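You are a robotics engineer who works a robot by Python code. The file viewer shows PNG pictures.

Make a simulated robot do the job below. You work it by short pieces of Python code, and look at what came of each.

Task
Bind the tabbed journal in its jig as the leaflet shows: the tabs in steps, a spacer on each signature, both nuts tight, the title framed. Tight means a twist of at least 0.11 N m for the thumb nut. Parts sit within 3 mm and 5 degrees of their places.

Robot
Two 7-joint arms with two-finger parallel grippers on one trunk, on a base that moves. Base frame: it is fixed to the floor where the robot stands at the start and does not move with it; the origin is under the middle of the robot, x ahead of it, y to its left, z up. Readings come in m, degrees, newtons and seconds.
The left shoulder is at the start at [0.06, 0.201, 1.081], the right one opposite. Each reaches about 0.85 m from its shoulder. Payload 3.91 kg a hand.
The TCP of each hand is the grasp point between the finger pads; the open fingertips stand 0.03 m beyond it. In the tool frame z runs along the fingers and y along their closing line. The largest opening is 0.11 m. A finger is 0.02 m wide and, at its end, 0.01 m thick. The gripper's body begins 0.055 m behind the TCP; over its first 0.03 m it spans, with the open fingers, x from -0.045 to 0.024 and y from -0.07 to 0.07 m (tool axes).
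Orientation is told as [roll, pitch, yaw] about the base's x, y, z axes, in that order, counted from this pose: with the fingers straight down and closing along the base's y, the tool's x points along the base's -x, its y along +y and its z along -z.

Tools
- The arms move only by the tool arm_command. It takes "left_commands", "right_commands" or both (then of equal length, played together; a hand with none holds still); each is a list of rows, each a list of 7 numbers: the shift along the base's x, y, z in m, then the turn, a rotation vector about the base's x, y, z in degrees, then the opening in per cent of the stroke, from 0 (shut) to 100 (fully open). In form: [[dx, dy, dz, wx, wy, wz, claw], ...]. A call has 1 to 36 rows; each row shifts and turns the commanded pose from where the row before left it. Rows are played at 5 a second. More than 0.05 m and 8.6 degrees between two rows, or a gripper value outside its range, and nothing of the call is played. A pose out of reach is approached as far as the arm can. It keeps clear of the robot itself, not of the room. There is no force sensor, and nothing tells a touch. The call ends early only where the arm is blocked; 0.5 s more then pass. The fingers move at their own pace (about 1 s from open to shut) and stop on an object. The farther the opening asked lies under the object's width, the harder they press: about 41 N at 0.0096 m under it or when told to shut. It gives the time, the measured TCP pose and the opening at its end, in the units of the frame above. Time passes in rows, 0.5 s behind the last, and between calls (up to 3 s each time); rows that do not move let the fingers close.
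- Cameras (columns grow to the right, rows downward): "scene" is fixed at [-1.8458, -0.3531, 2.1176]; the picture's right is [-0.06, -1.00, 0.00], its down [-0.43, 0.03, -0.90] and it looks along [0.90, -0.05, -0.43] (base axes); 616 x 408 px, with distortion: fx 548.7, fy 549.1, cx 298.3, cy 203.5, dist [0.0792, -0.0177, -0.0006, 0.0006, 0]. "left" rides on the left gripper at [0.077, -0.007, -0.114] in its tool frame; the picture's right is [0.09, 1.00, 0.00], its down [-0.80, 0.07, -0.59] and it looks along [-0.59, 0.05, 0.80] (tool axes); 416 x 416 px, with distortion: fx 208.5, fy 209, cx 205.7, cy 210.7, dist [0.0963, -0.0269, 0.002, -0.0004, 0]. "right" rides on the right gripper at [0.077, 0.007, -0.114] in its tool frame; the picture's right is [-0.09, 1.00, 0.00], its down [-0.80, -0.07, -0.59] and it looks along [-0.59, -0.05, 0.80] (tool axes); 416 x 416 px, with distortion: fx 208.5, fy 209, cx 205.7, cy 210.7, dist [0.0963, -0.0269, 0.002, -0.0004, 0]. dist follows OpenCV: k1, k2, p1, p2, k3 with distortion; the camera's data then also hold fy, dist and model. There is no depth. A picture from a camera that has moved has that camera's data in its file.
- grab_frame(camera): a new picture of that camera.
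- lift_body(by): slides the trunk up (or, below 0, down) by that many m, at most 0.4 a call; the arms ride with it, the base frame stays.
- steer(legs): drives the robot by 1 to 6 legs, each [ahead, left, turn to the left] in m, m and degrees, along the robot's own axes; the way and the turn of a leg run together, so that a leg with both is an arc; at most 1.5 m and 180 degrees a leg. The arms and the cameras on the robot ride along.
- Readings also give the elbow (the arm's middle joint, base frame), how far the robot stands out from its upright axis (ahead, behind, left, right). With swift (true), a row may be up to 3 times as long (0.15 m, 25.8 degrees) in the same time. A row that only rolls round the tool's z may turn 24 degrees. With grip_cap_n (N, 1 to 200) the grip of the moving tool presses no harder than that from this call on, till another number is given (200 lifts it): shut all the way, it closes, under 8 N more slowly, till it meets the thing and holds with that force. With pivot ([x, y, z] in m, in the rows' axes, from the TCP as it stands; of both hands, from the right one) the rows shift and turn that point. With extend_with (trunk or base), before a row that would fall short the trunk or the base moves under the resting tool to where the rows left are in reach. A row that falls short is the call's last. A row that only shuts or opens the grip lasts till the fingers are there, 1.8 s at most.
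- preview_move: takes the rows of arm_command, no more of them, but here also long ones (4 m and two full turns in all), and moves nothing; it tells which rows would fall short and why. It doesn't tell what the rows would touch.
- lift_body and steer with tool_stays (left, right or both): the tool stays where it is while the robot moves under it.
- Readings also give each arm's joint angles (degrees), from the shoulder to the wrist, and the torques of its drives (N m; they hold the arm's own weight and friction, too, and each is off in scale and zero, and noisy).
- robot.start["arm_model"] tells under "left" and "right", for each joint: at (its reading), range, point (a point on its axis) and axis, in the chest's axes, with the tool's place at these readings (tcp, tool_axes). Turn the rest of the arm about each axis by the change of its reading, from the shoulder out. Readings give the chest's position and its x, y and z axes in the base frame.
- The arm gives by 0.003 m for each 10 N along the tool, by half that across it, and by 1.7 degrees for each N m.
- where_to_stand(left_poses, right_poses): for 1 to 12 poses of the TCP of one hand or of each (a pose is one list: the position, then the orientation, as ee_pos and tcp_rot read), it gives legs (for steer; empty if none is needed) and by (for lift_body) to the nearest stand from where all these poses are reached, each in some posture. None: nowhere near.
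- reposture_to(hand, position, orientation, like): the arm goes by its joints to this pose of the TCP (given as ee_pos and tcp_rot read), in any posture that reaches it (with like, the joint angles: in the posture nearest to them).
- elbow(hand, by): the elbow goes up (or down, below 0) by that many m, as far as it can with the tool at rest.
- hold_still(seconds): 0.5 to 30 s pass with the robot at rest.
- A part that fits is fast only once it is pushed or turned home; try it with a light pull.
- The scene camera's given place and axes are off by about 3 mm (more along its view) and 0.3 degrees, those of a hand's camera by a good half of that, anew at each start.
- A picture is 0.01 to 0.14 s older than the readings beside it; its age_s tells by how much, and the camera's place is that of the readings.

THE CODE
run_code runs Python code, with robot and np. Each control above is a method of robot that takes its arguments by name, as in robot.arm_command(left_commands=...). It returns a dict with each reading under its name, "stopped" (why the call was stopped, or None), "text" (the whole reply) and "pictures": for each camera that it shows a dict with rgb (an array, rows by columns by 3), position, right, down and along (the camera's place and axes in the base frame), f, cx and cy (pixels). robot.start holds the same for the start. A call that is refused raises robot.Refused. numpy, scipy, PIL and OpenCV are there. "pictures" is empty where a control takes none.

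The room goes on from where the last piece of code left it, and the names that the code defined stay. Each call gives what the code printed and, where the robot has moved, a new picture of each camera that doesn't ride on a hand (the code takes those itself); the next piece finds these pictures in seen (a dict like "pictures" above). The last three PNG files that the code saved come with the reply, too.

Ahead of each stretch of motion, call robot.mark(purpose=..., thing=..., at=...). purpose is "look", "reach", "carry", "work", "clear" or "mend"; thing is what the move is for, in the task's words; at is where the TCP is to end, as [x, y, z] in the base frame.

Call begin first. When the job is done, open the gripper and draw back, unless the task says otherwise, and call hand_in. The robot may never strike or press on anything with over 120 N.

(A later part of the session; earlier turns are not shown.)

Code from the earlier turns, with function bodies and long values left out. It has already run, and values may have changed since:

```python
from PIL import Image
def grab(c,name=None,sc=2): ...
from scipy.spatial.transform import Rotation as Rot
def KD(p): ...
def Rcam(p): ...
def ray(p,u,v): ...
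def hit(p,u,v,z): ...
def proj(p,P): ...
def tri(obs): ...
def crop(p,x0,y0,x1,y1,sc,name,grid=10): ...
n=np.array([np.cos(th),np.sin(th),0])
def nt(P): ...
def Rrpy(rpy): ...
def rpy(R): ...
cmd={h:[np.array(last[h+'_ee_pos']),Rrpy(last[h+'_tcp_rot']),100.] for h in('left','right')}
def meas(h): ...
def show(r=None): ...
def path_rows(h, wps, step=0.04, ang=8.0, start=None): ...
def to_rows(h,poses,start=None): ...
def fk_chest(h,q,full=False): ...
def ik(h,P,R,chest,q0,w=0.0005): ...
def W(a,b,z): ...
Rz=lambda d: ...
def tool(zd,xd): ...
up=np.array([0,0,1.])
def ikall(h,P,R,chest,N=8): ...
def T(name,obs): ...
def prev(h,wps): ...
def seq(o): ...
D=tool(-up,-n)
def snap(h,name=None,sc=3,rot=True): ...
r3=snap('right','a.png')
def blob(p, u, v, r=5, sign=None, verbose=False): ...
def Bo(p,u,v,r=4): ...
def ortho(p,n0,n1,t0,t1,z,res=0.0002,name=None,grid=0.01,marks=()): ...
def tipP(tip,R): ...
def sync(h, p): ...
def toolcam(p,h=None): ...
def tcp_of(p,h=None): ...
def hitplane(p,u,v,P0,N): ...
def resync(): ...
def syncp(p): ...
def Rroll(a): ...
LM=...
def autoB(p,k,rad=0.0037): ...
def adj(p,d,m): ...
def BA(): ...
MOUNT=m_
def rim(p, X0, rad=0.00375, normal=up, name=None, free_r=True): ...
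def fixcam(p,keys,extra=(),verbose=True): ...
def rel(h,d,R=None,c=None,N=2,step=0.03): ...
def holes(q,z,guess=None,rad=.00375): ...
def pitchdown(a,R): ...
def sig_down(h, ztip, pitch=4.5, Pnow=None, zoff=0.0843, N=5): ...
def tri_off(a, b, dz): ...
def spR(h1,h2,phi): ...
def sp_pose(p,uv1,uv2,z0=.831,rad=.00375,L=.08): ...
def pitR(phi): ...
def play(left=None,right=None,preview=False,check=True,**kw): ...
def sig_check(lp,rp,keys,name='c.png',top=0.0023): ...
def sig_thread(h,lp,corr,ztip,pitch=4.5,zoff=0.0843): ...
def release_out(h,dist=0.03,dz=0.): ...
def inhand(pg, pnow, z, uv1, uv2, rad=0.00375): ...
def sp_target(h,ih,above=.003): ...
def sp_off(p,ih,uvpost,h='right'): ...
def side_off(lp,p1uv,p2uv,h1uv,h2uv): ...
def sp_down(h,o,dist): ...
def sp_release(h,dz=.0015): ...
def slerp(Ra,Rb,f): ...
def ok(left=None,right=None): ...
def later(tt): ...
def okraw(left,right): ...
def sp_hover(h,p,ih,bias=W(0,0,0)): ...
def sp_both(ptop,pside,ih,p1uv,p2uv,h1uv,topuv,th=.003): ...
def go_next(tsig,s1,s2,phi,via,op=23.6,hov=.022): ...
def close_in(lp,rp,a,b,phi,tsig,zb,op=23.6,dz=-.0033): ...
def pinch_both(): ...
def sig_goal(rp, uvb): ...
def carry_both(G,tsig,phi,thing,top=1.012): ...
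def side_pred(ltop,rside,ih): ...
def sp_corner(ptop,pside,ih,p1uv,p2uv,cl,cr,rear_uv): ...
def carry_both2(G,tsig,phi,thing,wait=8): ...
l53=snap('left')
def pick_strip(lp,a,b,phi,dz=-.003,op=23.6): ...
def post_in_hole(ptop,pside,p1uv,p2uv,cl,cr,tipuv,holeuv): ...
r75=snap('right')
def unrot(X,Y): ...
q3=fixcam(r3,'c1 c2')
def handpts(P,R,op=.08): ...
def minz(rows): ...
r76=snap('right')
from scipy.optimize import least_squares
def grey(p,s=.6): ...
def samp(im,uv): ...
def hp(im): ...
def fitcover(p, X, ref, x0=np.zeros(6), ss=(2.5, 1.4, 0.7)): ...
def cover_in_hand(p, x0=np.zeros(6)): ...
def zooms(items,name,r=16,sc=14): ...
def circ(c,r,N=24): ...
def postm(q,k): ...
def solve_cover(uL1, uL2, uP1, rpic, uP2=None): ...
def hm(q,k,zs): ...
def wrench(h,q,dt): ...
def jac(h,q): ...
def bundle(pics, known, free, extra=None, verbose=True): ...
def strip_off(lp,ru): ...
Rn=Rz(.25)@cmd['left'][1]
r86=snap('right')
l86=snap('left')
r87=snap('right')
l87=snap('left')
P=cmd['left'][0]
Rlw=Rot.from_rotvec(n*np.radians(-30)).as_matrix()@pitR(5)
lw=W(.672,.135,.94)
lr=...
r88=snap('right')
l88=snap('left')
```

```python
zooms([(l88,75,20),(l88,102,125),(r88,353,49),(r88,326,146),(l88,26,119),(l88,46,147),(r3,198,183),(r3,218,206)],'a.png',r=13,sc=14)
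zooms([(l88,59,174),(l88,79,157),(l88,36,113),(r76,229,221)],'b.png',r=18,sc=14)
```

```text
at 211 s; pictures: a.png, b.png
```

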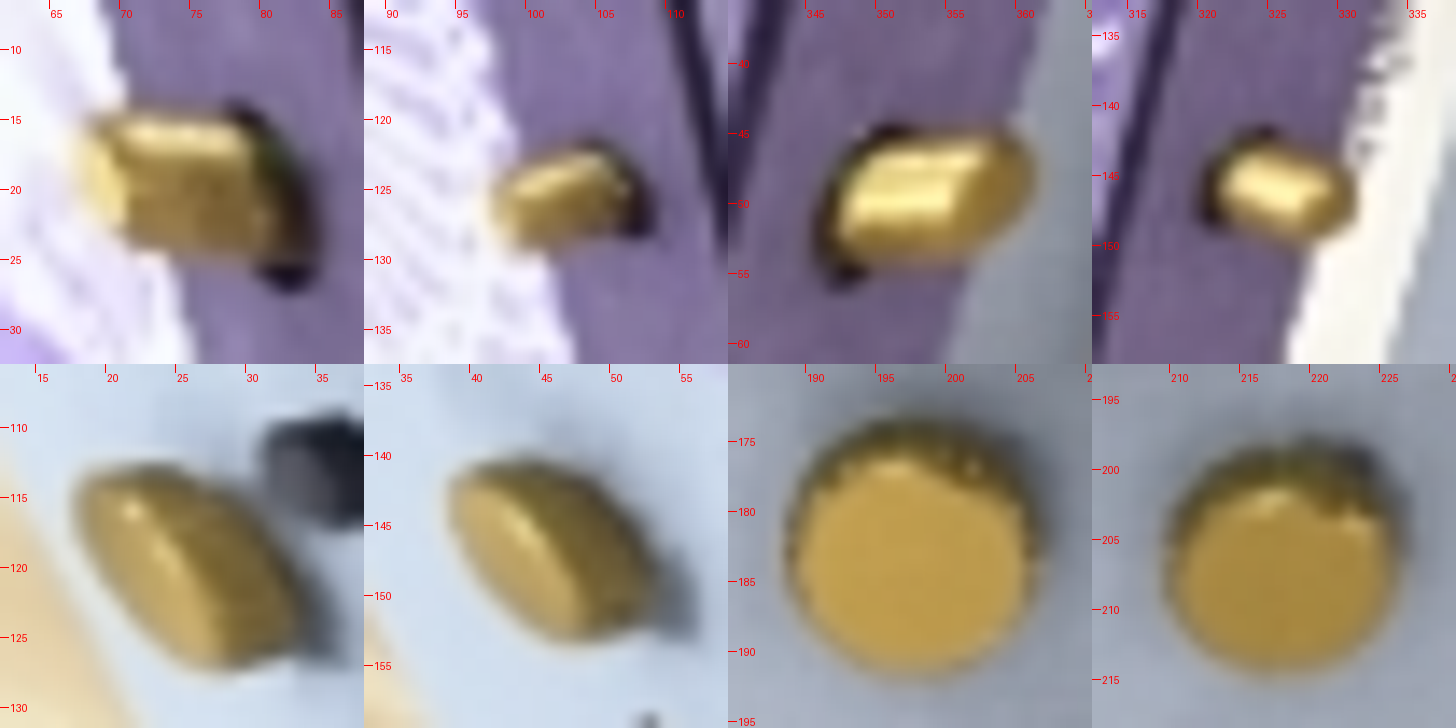

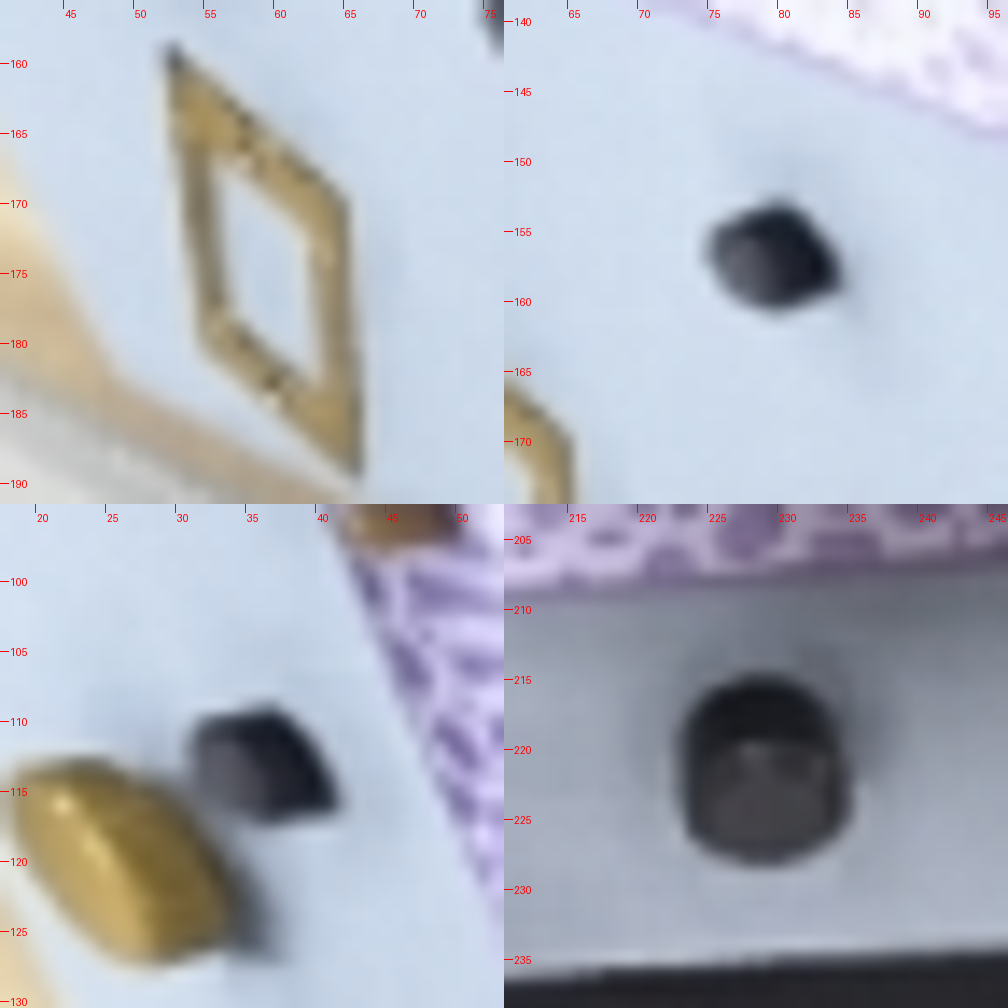

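```python
LM['c1o']=W(.5996,-.2304,.8405);LM['c2o']=W(.6795,-.2304,.8405)
qs,Xs=bundle([l88,r3,r88],dict(p1=[(68.6,19.2),None,(359.0,48.8)],p2=[(98.0,126.7),None,(329.8,146.9)],k1=[blob(l88,187,124,4),None,None],k2=[blob(l88,188,171,3),None,None],c1o=[None,autoB(q3,'c1'),None],c2o=[None,autoB(q3,'c2'),None]),
 dict(nA=(W(.76,-.305,.843),[(23.2,120.8),(197.5,184.2),None]),nB=(W(.8,-.28,.843),[(43.6,147.4),(217.6,207.6),None]),
      s1=(W(.6,-.02,.885),[(80.3,20.4),None,(348.6,50.3)]),s2=(W(.68,-.02,.885),[(105.3,125),None,(323.5,145)]),
      capA=(W(.737,-.267,.84),[(33.8,113.6),(224.6,165.8),None])))
qL=qs[0]; NUT=[Xs['nA'],Xs['nB']]
print('nut d',np.linalg.norm(hit(q3,188.6,184,NUT[0][2])-hit(q3,206.6,183.4,NUT[0][2])))
print('cap B',nt(hit(qL,77.3,157,Xs['capA'][2])))
fr=[hit(qL,*u,.831) for u in((52.5,158.8),(65.3,169.8),(66.2,189.5),(54.6,180.2))]; print([nt(x) for x in fr],nt(np.mean(fr,0)))
im=np.rot90(r75['rgb'][90:150,192:216],1); Image.fromarray(im).resize((im.shape[1]*20,im.shape[0]*20),Image.BICUBIC).save('a.png')
crop(l53,0,90,120,210,8,'b.png')
```

```text
cams [ 1.7  1.  -0.6 -1.8  1.6  1.4  0.1 -0.4  0.4  0.7  0.5 -0.5  1.3  0.3  0.6 -0.6  1.2  0.5] res [ 0.1 -0.4  0.   0.1  0.6  0.6  0.1  0.1 -0.3  0.  -0.4  0.1 -0.   0.  -0.  -0.2  0.  -0.   0.   0.   0.  -0.1  0.   0.1 -0.   0.  -0.  -0.  -0.1
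  0.2 -0.  -0.2  0.1 -0.2  0.   0.2]
nA [ 0.7624 -0.3059  0.8401]
nB [ 0.8055 -0.2802  0.8394]
s1 [ 0.6003 -0.0201  0.885 ]
s2 [ 0.6799 -0.0204  0.8862]
capA [ 0.7408 -0.2672  0.8355]
nut d 0.02501076318460563
cap B [ 0.7946 -0.1866  0.8355]
[array([ 0.8354, -0.286 ,  0.831 ]), array([ 0.8497, -0.2551,  0.831 ]), array([ 0.9152, -0.2878,  0.831 ]), array([ 0.903 , -0.3208,  0.831 ])] [ 0.8758 -0.2874  0.831 ]
at 211 s; pictures: a.png, b.png
```

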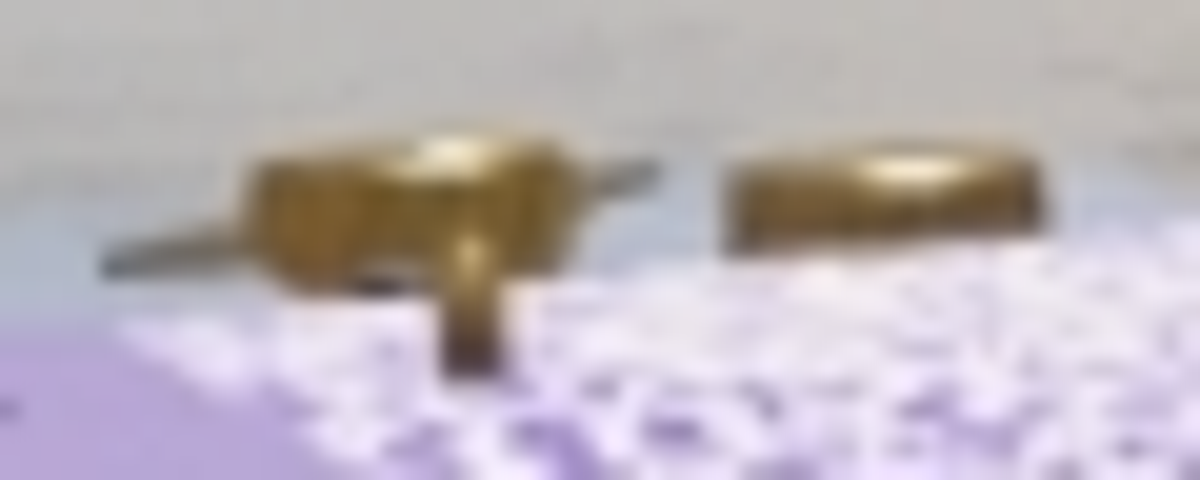

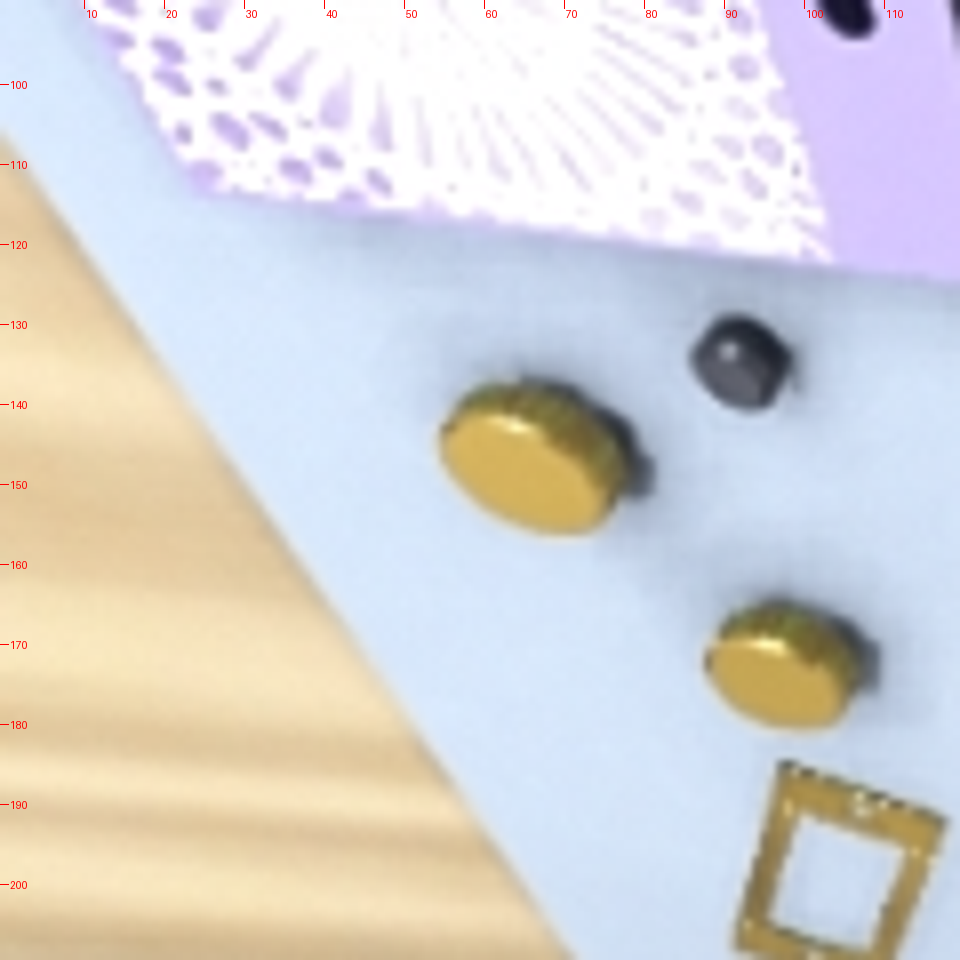

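```python
robot.mark(purpose='reach',thing='thumb nut',at=W(.8055,-.2802,.865).round(3).tolist())
r=robot.steer(legs=[[.13,0,0]],tool_stays='left'); last=r; print(r['stopped']); resync(); show()
print(r['robot x, y, heading'],nt(np.r_[r['robot x, y, heading'][:2],0]),r['stands out'])
l89=snap('left'); r89=snap('right')
chest=(np.array(last['chest position']),np.array(last['chest axes']).T); q0=np.array(last['right_joint angles'])
for nm,P in(('nutB',W(.8055,-.28,.863)),('nutA',W(.762,-.306,.863)),('p1',W(.6,-.02,.925)),('p2',W(.68,-.02,.925)),('frame',W(.876,-.287,.86))):
    print(nm,*ik('right',P,D,chest,q0))
crop(l89,0,0,260,250,3,'a.png',grid=20); crop(r89,0,0,416,250,3,'b.png',grid=20)
```

```text
None
t 214.0 stopped None
left [ 0.6793 -0.0884  0.9373] [-30.2, -4.6, -16.2] open 0.0438 err mm [0. 0. 0.] deg [0. 0. 0.] 
   q [60.4, 65.8, 81.1, 106.3, 115.6, -64.9, -139.9] tq [-3.53, -14.26, 6.91, -1.12, 0.36, 0.45, 0.08]
right [ 0.6931 -0.4266  0.9531] [19.9, -0.1, -18.5] open 0.0383 err mm [0. 0. 0.] deg [0. 0. 0.] 
   q [12.6, 52.2, 27.5, 72.0, -24.7, 61.6, 17.0] tq [-6.24, -16.12, 4.36, -4.53, 0.36, -0.04, 0.07]
[0.1835, -0.1133, -18.9] [ 0.2101 -0.0485  0.    ] [0.634, 0.287, 0.574, 0.406]
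nutB [ 11.14    58.5002  14.5636  68.8505 -38.7848  58.6947  18.5268] 1.4319535555721738e-05
nutA [ 15.1144  51.8861  14.0524  80.8391 -39.9737  53.0505  19.306 ] 2.916882502554666e-05
p1 [-22.9702  47.7718  16.6306 102.9325 -38.3611  50.0859  65.5263] 0.00010014337064536591
p2 [-18.9599  54.3725  16.531   86.7429 -37.3122  57.2391  55.19  ] 6.68979236294974e-05
frame [  8.8418  71.1092  15.4174  41.8385 -36.9722  70.4886   9.5232] 8.322148698675892e-05
at 214 s; pictures: scene, a.png, b.png
```

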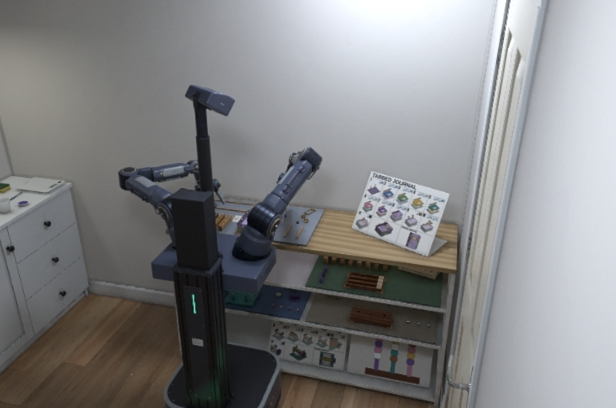

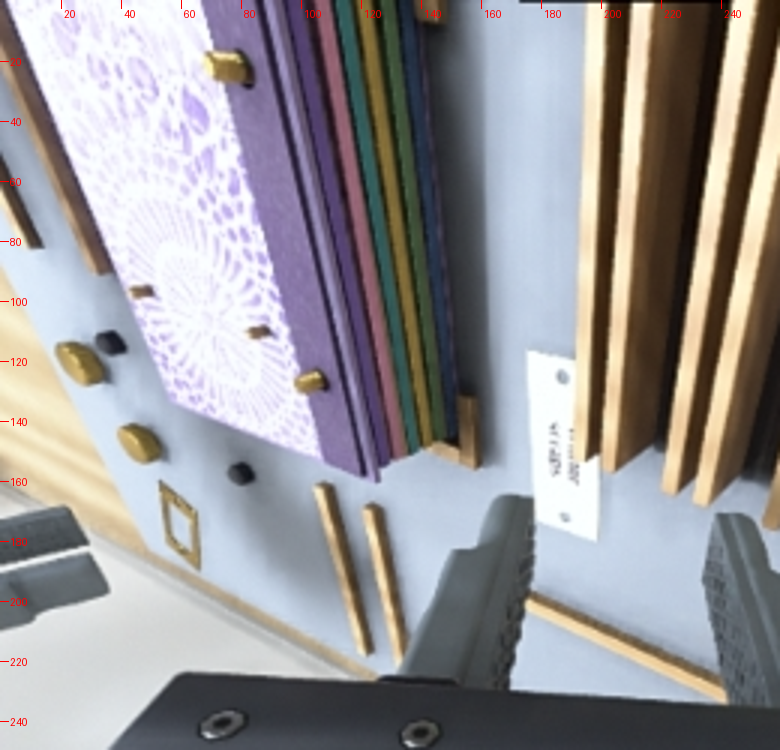

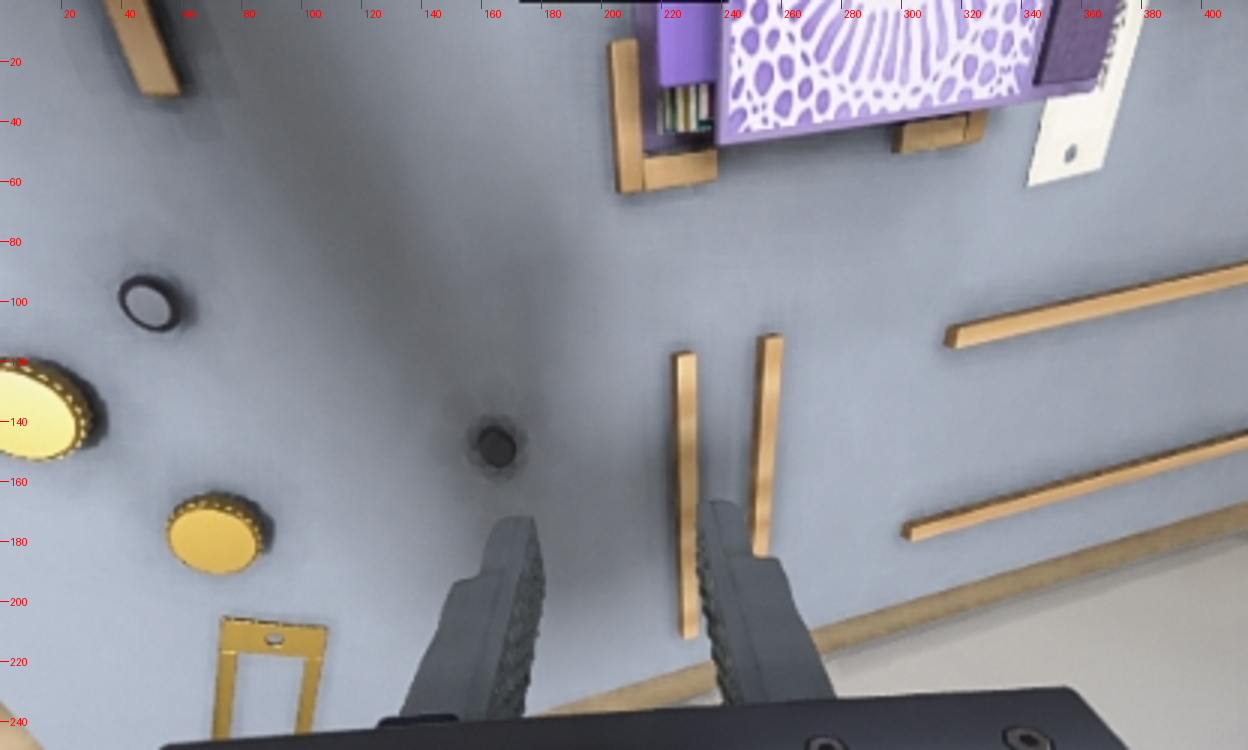

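```python
syncp(r89)
def Rdn(psi): return Rz(psi)@D
hv=W(.8055,-.2802,.8635+.02); P=cmd['right'][0]; R0=cmd['right'][1]; N=10; rows=[]
for i in range(1,N+1):
    f=i/N; e=1-(1-f)**1.5
    Pi=P+(hv-P)*np.array([e,e,f]); rows.append((Pi,slerp(R0,D,min(1,f*1.6))@Rot.from_rotvec([0,0,-np.radians(170*f)]).as_matrix(),33))
rows.append(rows[-1])
print(np.round(rows[-1][1]-Rdn(170),3).max(),minz(rows))
play(right=rows,swift=True)
r90=snap('right'); crop(r90,120,100,300,245,6,'a.png',grid=10)
```

```text
-0.0 0.854
t 216.4 stopped None
left [ 0.6795 -0.0887  0.9372] [-29.9, -4.7, -16.2] open 0.0438 err mm [ 0.2 -0.3 -0.1] deg [ -6.73 101.66  33.11] 
   q [60.4, 65.7, 81.2, 106.2, 115.7, -65.0, -139.9] tq [-3.45, -14.27, 7.2, -1.12, 0.36, 0.46, 0.09]
right [ 0.6747 -0.5258  0.8838] [0.1, -0.1, 151.4] open 0.0366 err mm [ 1.6 -2.1  0.3] deg [-15.85  12.5  -18.31] 
   q [23.8, 62.4, 42.1, 69.0, -61.5, 71.7, -142.1] tq [-6.32, -17.82, 5.21, -2.66, 0.0, -0.07, 0.11]
at 216 s; pictures: scene, a.png
```

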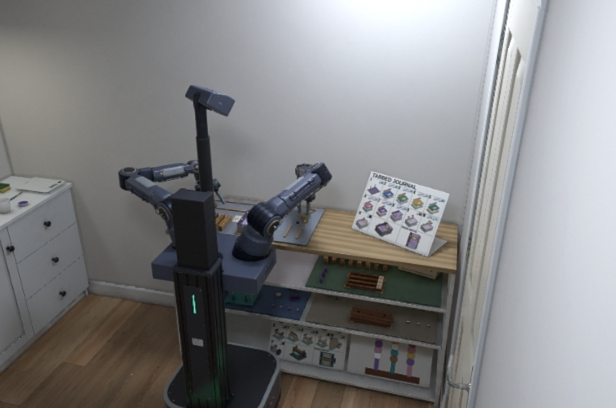

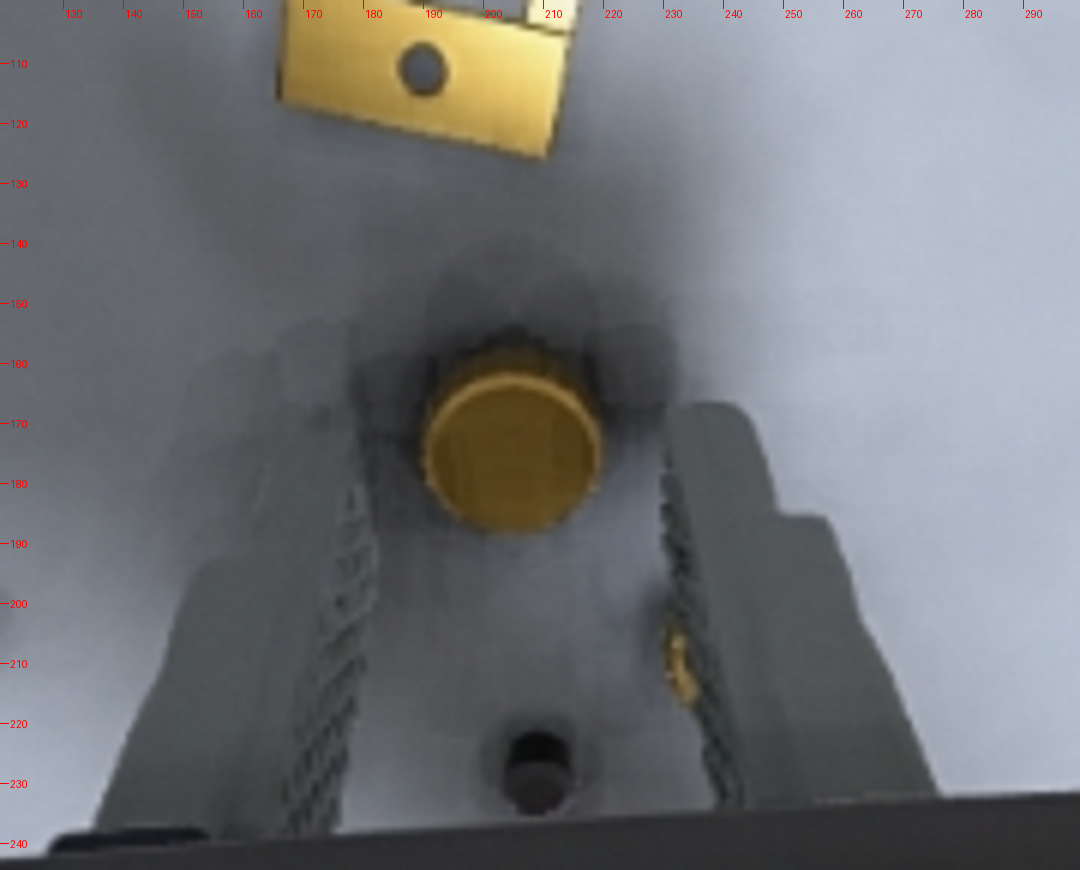

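```python
def mc(p): return adj(p,np.zeros(6),MOUNT[p['hand']])
q90=mc(r90); P,R=tcp_of(r90)
X0=hit(q90,205,176.3,.840); c,rr_=rim(q90,X0,.0115); print(nt(c),rr_,'tool',R.T@(c-P))
print('nut width px->',np.linalg.norm(hit(q90,189.9,175.5,.839)-hit(q90,219.9,173.7,.839)))
zooms([(r90,205,174,proj(q90,circ(c,rr_/1000)),proj(q90,circ(c-up*.008,.0125)))],'a.png',r=22,sc=20)
ortho(q90,.81,.94,-.35,-.23,.831,res=.00015,name='b.png')
```

```text
[ 0.8033 -0.2786  0.84  ] 11.29080351655534 tool [-0.0035  0.0002  0.0431]
nut width px-> 0.02524500332523201
at 216 s; pictures: a.png, b.png
```

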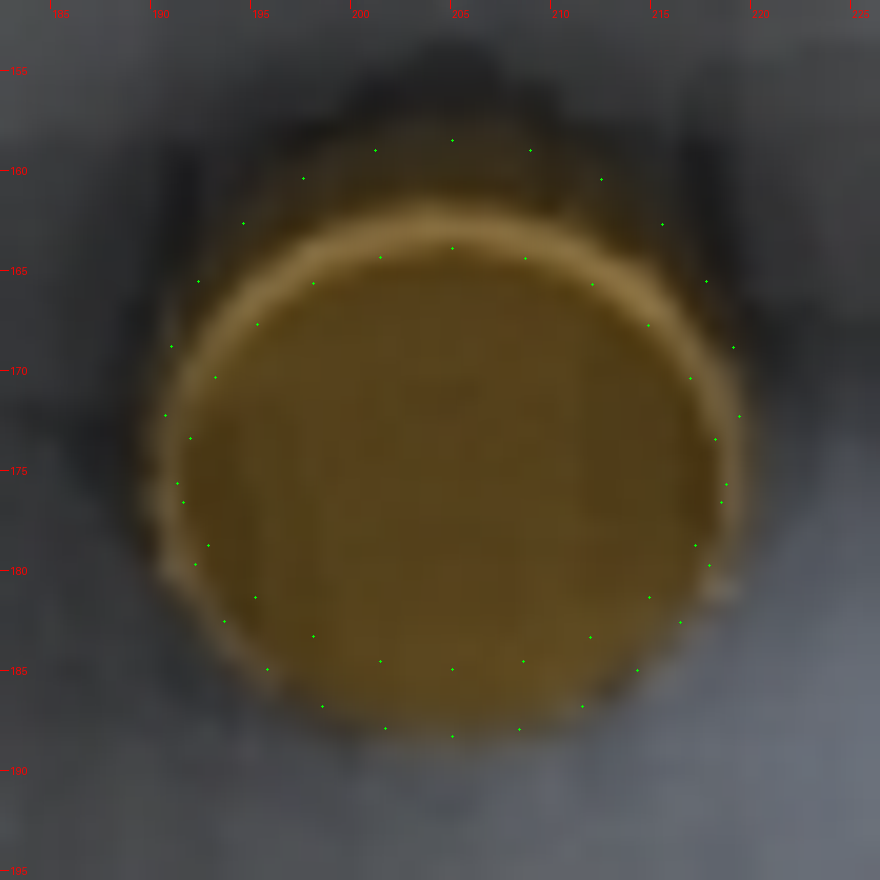

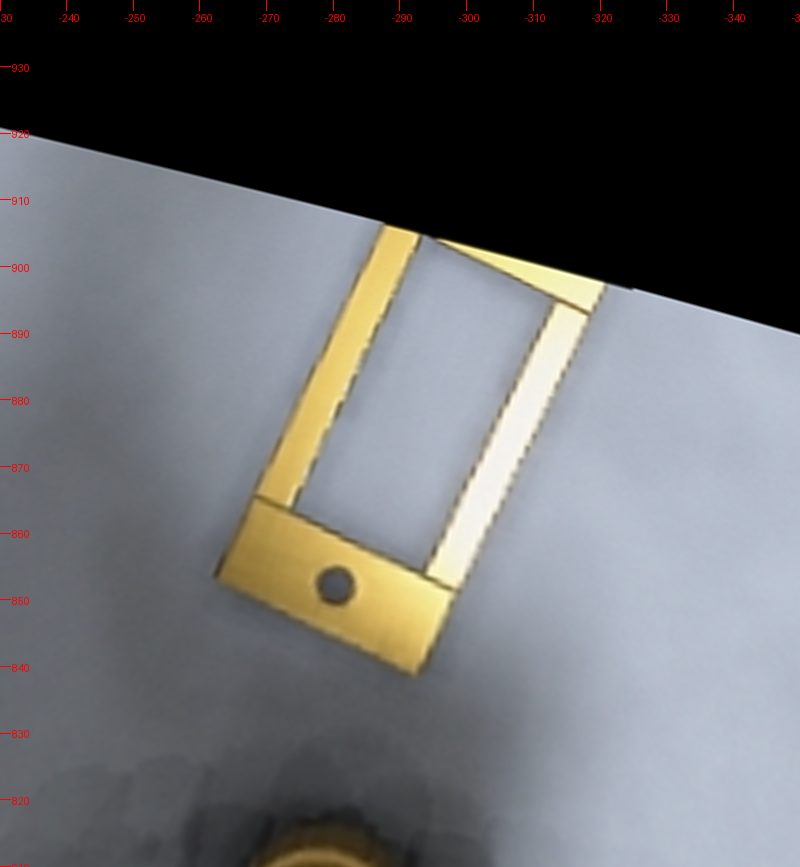

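```python
LM['fh1']=hit(q90,190,111,.8312)
P,R=tcp_of(r90); d=(c-P)-R@np.array([0,0,.0235]); print(nt(d))
Pc=cmd['right'][0]+d
play(right=path_rows('right',[(Pc+up*.009,None,33,2),(Pc,None,33,2)]))
r91=snap('right')
def nut_tool(p,ztop=None,uv=(205,188),rad=.0113):
    q=mc(p); P,R=tcp_of(p); z=(P+R[:,2]*.0235)[2] if ztop is None else ztop
    c,r=rim(q,hit(q,*uv,z),rad); print('nut top',nt(c),'r',round(r,2),'tool mm',(R.T@(c-P)*1000).round(2)); return q,c,r
q91,c,r_=nut_tool(r91,.840,(204.5,184))
zooms([(r91,205,182,proj(q91,circ(c,r_/1000)),proj(q91,circ(c-up*.008,.0125)))],'a.png',r=32,sc=14)
```

```text
[-0.0036  0.0004 -0.0196]
t 217.7 stopped None
left [ 0.6794 -0.0886  0.9372] [-30.1, -4.7, -16.2] open 0.0438 err mm [ 0.1 -0.2 -0.1] deg [ -6.83 101.77  32.94] 
   q [60.4, 65.7, 81.2, 106.2, 115.7, -65.0, -139.9] tq [-3.68, -14.64, 7.02, -0.95, 0.32, 0.44, 0.07]
right [ 0.6705 -0.5217  0.8647] [0.1, -0.1, 151.3] open 0.0366 err mm [0.6 0.4 0.8] deg [-15.84  12.52 -18.41] 
   q [24.3, 63.7, 41.0, 70.1, -62.3, 69.4, -141.0] tq [-6.29, -16.86, 4.86, -2.75, -0.03, -0.08, 0.1]
nut top [ 0.8013 -0.2793  0.84  ] r 11.57 tool mm [-0.68 -0.07 25.35]
at 218 s; pictures: scene, a.png
```

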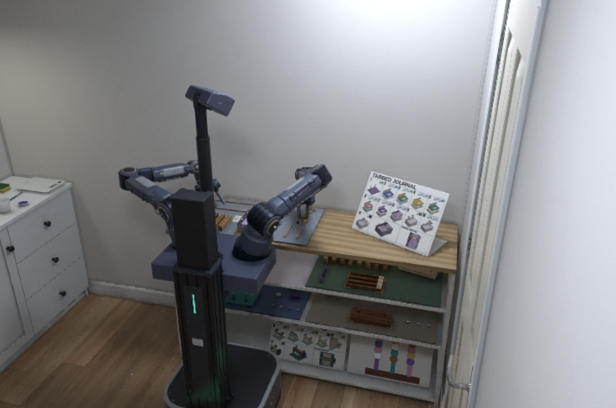

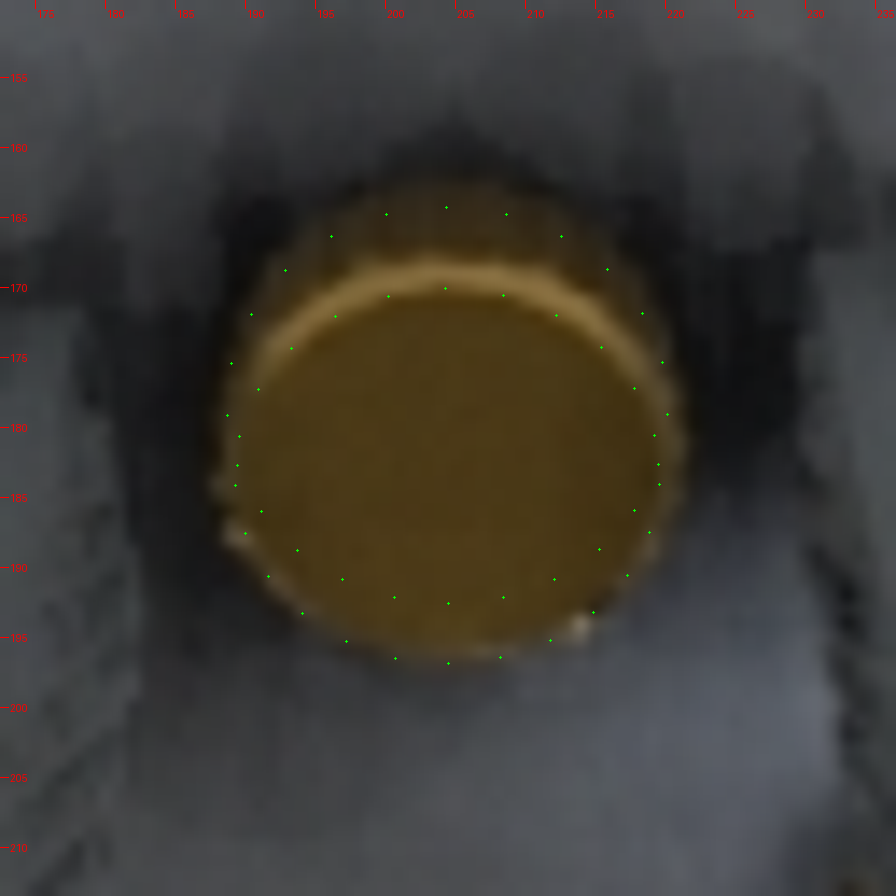

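```python
play(right=[(cmd['right'][0]-up*.0005,cmd['right'][1],0)],grip_cap_n=25)
r92=snap('right'); l92=snap('left')
q92,c,r_=nut_tool(r92,None,(204.5,184))
zooms([(r92,205,182,proj(q92,circ(c,r_/1000))),(l92,46,147)],'a.png',r=28,sc=12)
```

```text
t 219.0 stopped None
left [ 0.6794 -0.0886  0.9372] [-30.0, -4.6, -16.2] open 0.0438 err mm [ 0.1 -0.2 -0.1] deg [ -6.73 101.8   33.07] 
   q [60.4, 65.8, 81.1, 106.2, 115.7, -65.0, -139.9] tq [-3.55, -14.21, 6.84, -1.27, 0.35, 0.42, 0.09]
right [ 0.6711 -0.5215  0.8642] [0.1, 0.0, 151.3] open 0.0231 err mm [1.2 0.6 0.8] deg [-15.87  12.42 -18.43] 
   q [24.3, 63.7, 40.9, 70.2, -62.4, 69.3, -141.0] tq [-6.37, -16.28, 4.61, -2.9, 0.06, 0.17, 0.04]
nut top [ 0.8025 -0.2803  0.8407] r 11.5 tool mm [ 0.06  0.13 23.5 ]
at 219 s; pictures: scene, a.png
```

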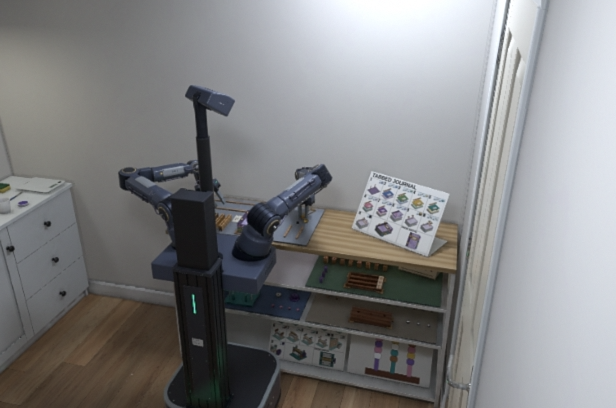

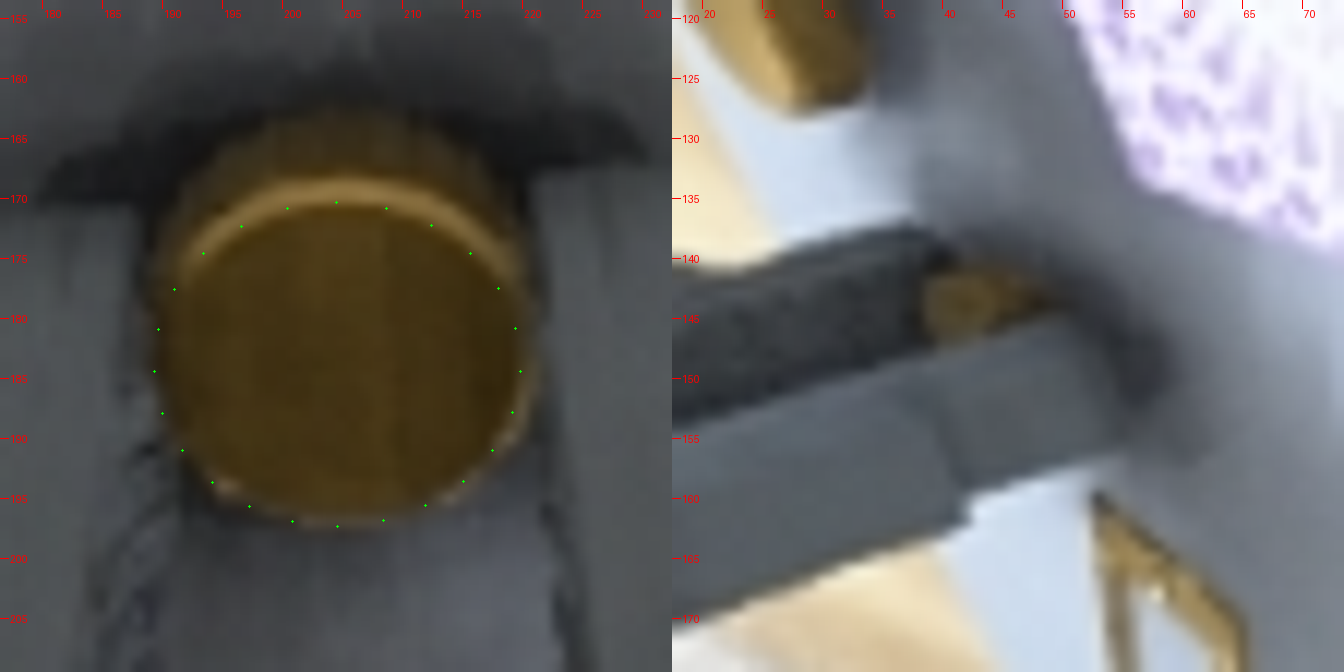

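```python
syncp(r92); P=cmd['right'][0]; psi=230
cd=Rdn(psi)[:,0]; print(nt(cd))
tg=LM['p1']+up*.0385-cd*.02
robot.mark(purpose='carry',thing='thumb nut',at=(LM['p1']+up*.03).round(3).tolist())
rows=path_rows('right',[(P+up*.02,None,0,2),(W(.77,-.24,.935),Rdn(183),0),(W(.62,-.075,.945),Rdn(222),0),(tg,Rdn(psi),0,3)],step=.04)
print(len(rows),minz(rows)); play(right=rows)
r93=snap('right'); l93=snap('left')
crop(r93,60,0,360,250,4,'a.png',grid=20); crop(l93,0,0,140,140,6,'b.png',grid=10)
```

```text
[0.6428 0.766  0.    ]
13 0.844
t 222.1 stopped None
left [ 0.6796 -0.0881  0.9371] [-30.1, -4.6, -16.2] open 0.0438 err mm [ 0.3  0.3 -0.2] deg [ -6.78 101.85  32.98] 
   q [60.3, 65.8, 81.1, 106.1, 115.7, -65.0, -139.9] tq [-3.6, -14.23, 7.12, -1.13, 0.36, 0.44, 0.06]
right [ 0.5445 -0.2197  0.9332] [-0.4, 0.1, -148.8] open 0.0229 err mm [-0.1  2.   0.1] deg [-18.26  -7.27 -18.52] 
   q [3.3, 58.5, 53.8, 107.0, -65.1, 70.3, -145.6] tq [-4.44, -13.35, 5.61, -2.47, 0.1, 0.07, 0.07]
at 222 s; pictures: scene, a.png, b.png
```

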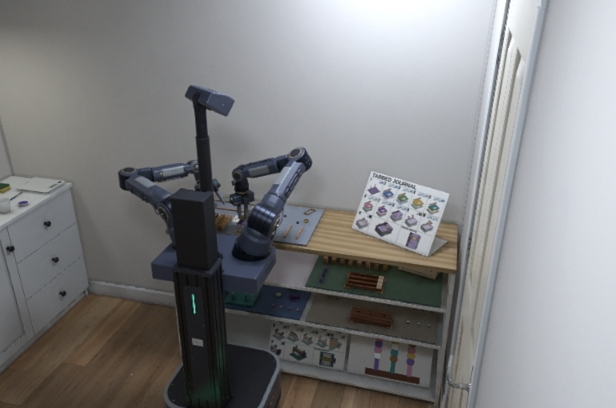

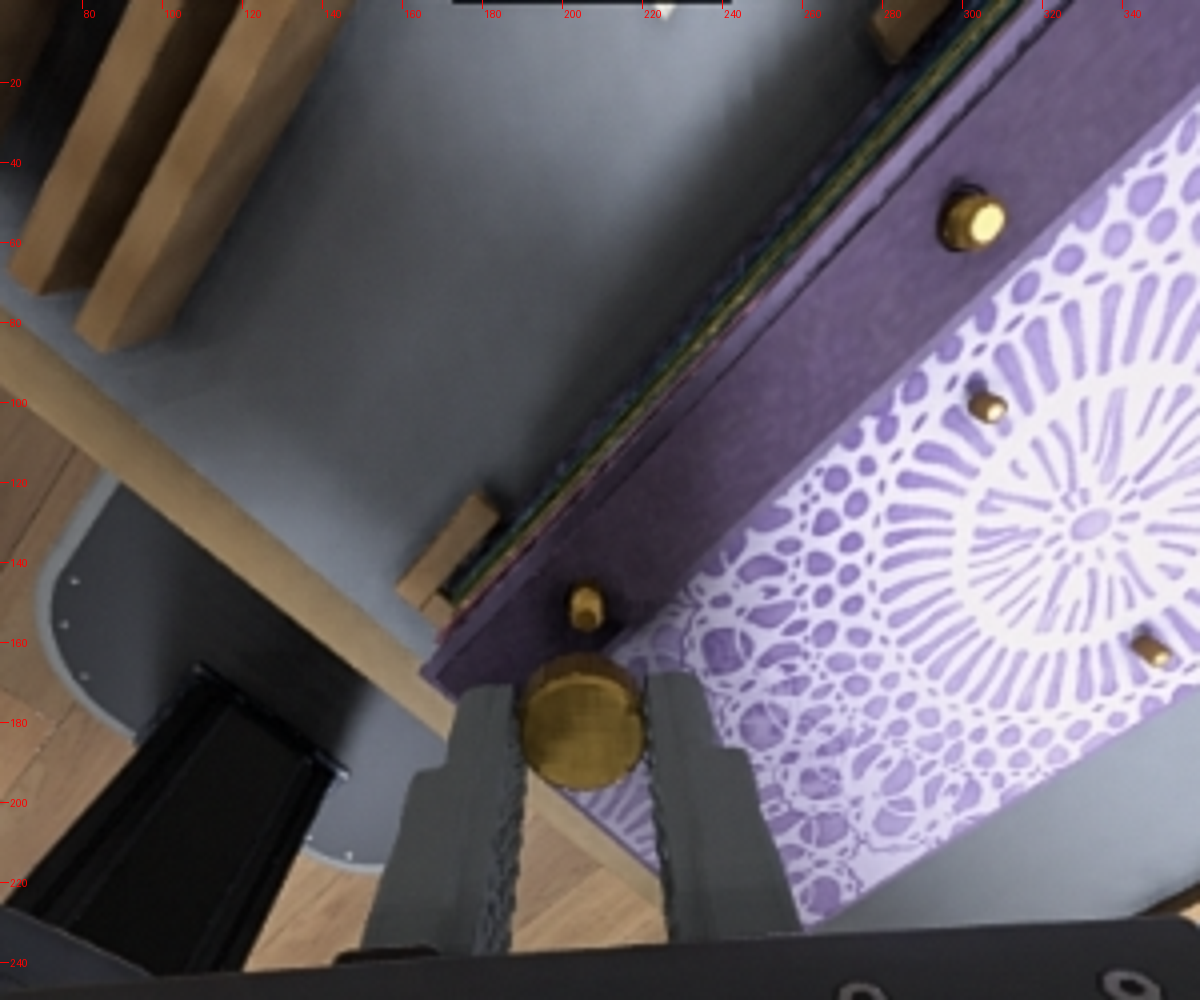

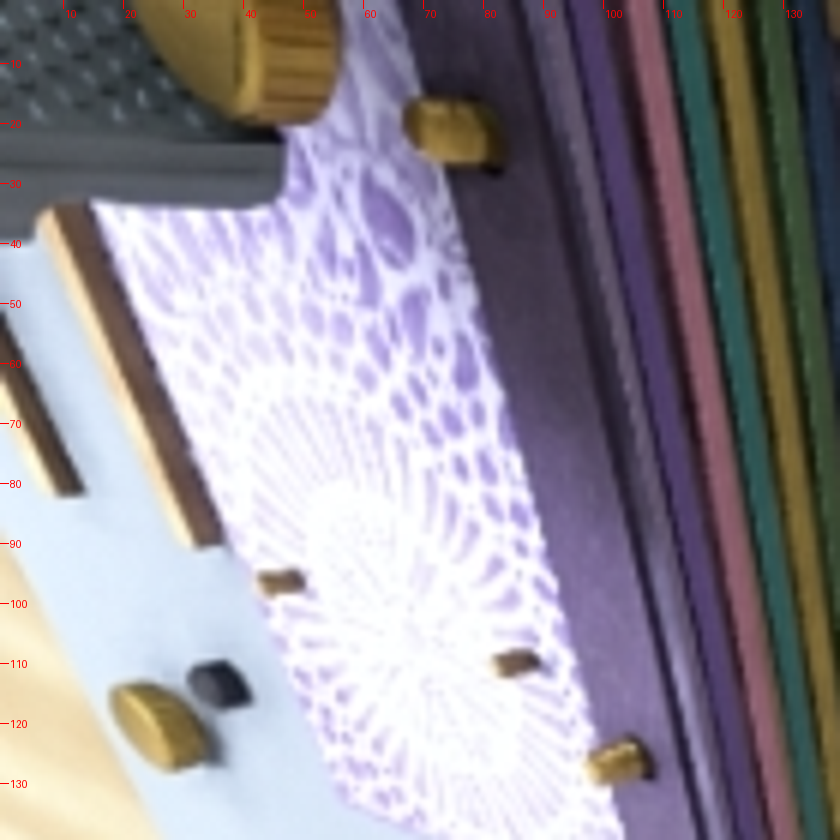

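```python
zooms([(r93,206,152),(r93,304,55),(r93,306,101),(r93,347,162),(l93,74,22),(l93,102,126),(l93,85,110),(l93,46,96)],'a.png',r=12,sc=15)
q93,c,r_=nut_tool(r93,None,(204.5,184))
```

```text
nut top [ 0.5871 -0.0335  0.9084] r 11.66 tool mm [-0.19  0.19 23.5 ]
at 222 s; pictures: a.png
```

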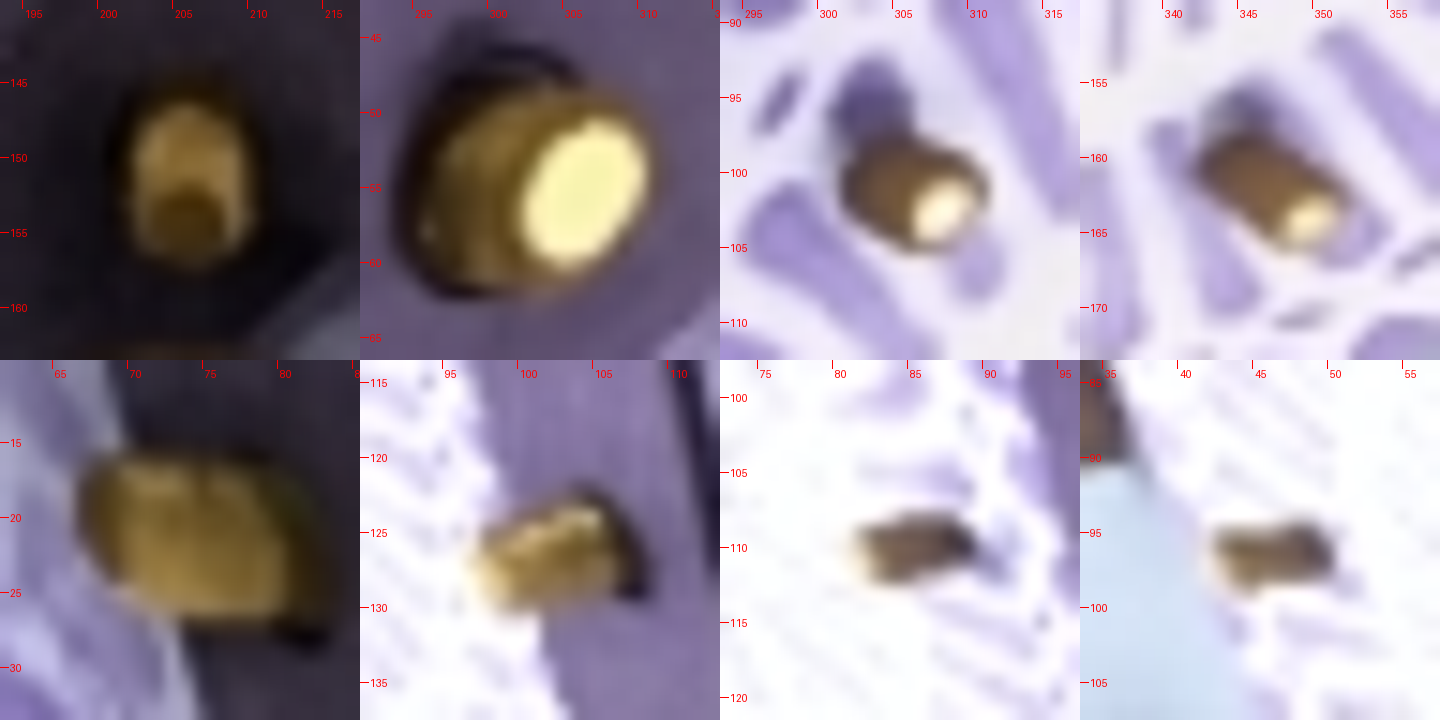

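```python
qs,Xs=bundle([r93,l93],dict(p1=[(206.1,154.2),(68.0,20.7)],p2=[(306.5,55.3),(98.2,127.6)]),
  dict(pinL=(W(.6703,-.044,.891),[(308.2,102.6),(82.0,110.7)]),pinR=(W(.6705,-.104,.892),[(349.8,164.0),(42.8,97.0)])),extra=lambda X_:(np.linalg.norm(X_['pinL']-X_['pinR'])-.06)/.0002)
qR93,qL93=qs; LM['pinL']=Xs['pinL'];LM['pinR']=Xs['pinR']
def tcp_q(q):
    # true tool pose from an adjusted camera
    h=q['hand']; tc=adj(toolcam(q),np.zeros(6),MOUNT[h]); R=Rcam(q).T@Rcam(tc); return q['position']-R@tc['position'],R
P,R=tcp_q(qR93); print('tcp',nt(P),'z axis',nt(R[:,2]))
ntop=P+R@np.array([0,.00015,.0235]); nb=P+R@np.array([0,.00015,.034]); print('nut bottom',nt(nb),'to post',nt(LM['p1']-nb))
zooms([(l93,42,10,proj(qL93,circ(ntop,.0115,60)),proj(qL93,circ(nb+up*.001,.0125,60)))],'a.png',r=26,sc=16)
```

```text
cams [-0.5  1.2 -0.2 -0.8 -0.4 -0.4 -0.2  1.9 -1.  -1.6  0.6  1.2] res [-0.1  0.   0.2 -0.2 -0.1  0.1 -0.1  0.4  0.  -0.1 -0.  -0.1  0.  -0.1 -0.  -0.1 -0. ]
pinL [ 0.6699 -0.0444  0.8905]
pinR [ 0.6703 -0.1043  0.8921]
tcp [ 0.5863 -0.0323  0.9316] z axis [-0.007   0.0041 -1.    ]
nut bottom [ 0.5862 -0.0322  0.8976] to post [ 0.0136  0.0121 -0.003 ]
at 222 s; pictures: a.png
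```

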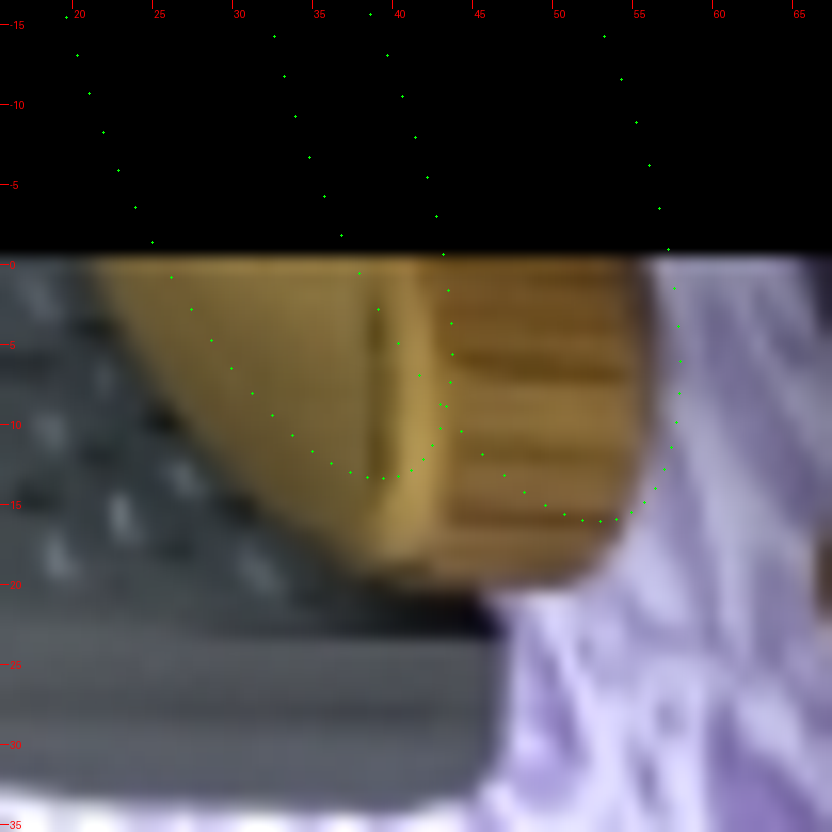

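```python
def dist_to(q,pts3,uv):
    c=proj(q,pts3); return np.array([np.min(np.linalg.norm(c-u,axis=1)) for u in uv])
zooms([(r93,205,180)],'b.png',r=26,sc=16)
Ltop=[(21.3,0),(24.3,5.5),(28,10.7),(33,15.5),(39.7,0),(40,7),(39.6,14)]; Lbot=[(55.7,0),(56.1,5),(55.5,12),(54,17),(51,20)]
ctr,rt=rim(qR93,ntop,.0115); Rtop=proj(qR93,circ(ctr,rt/1000,10))
def f(x):
    c=ntop+W(*x[:3])*.001
    return np.r_[dist_to(qL93,circ(c,x[3]*.001,600),Ltop),dist_to(qL93,circ(c-up*x[5]*.001,x[4]*.001,600),Lbot),dist_to(qR93,circ(c,x[3]*.001,600),Rtop)]
s=least_squares(f,[1,1,2,11.5,12.5,10],diff_step=.02); print(s.x.round(2),s.fun.round(1))
c=ntop+W(*s.x[:3])*.001; print('tool',R.T@(c-P))
fing=np.array([[x,y,z] for x in(.01,) for y in(.0116,.0216) for z in np.linspace(0,.03,16)]); fing=np.r_[fing,fing*[1,-1,1]]
zooms([(l93,42,14,proj(qL93,circ(c,s.x[3]/1000,60)),proj(qL93,circ(c-up*s.x[5]/1000,s.x[4]/1000,60)),proj(qL93,P+fing@R.T))],'a.png',r=26,sc=16)
```

```text
[ 1.51  1.3   3.7  11.38 12.83 10.  ] [0.2 0.1 0.1 0.5 0.3 0.4 0.4 0.8 0.3 0.5 0.7 0.5 0.2 0.2 0.1 0.  0.1 0.1 0.1 0.  0.1 0.2]
tool [0.002  0.0004 0.0198]
at 222 s; pictures: b.png, a.png
```

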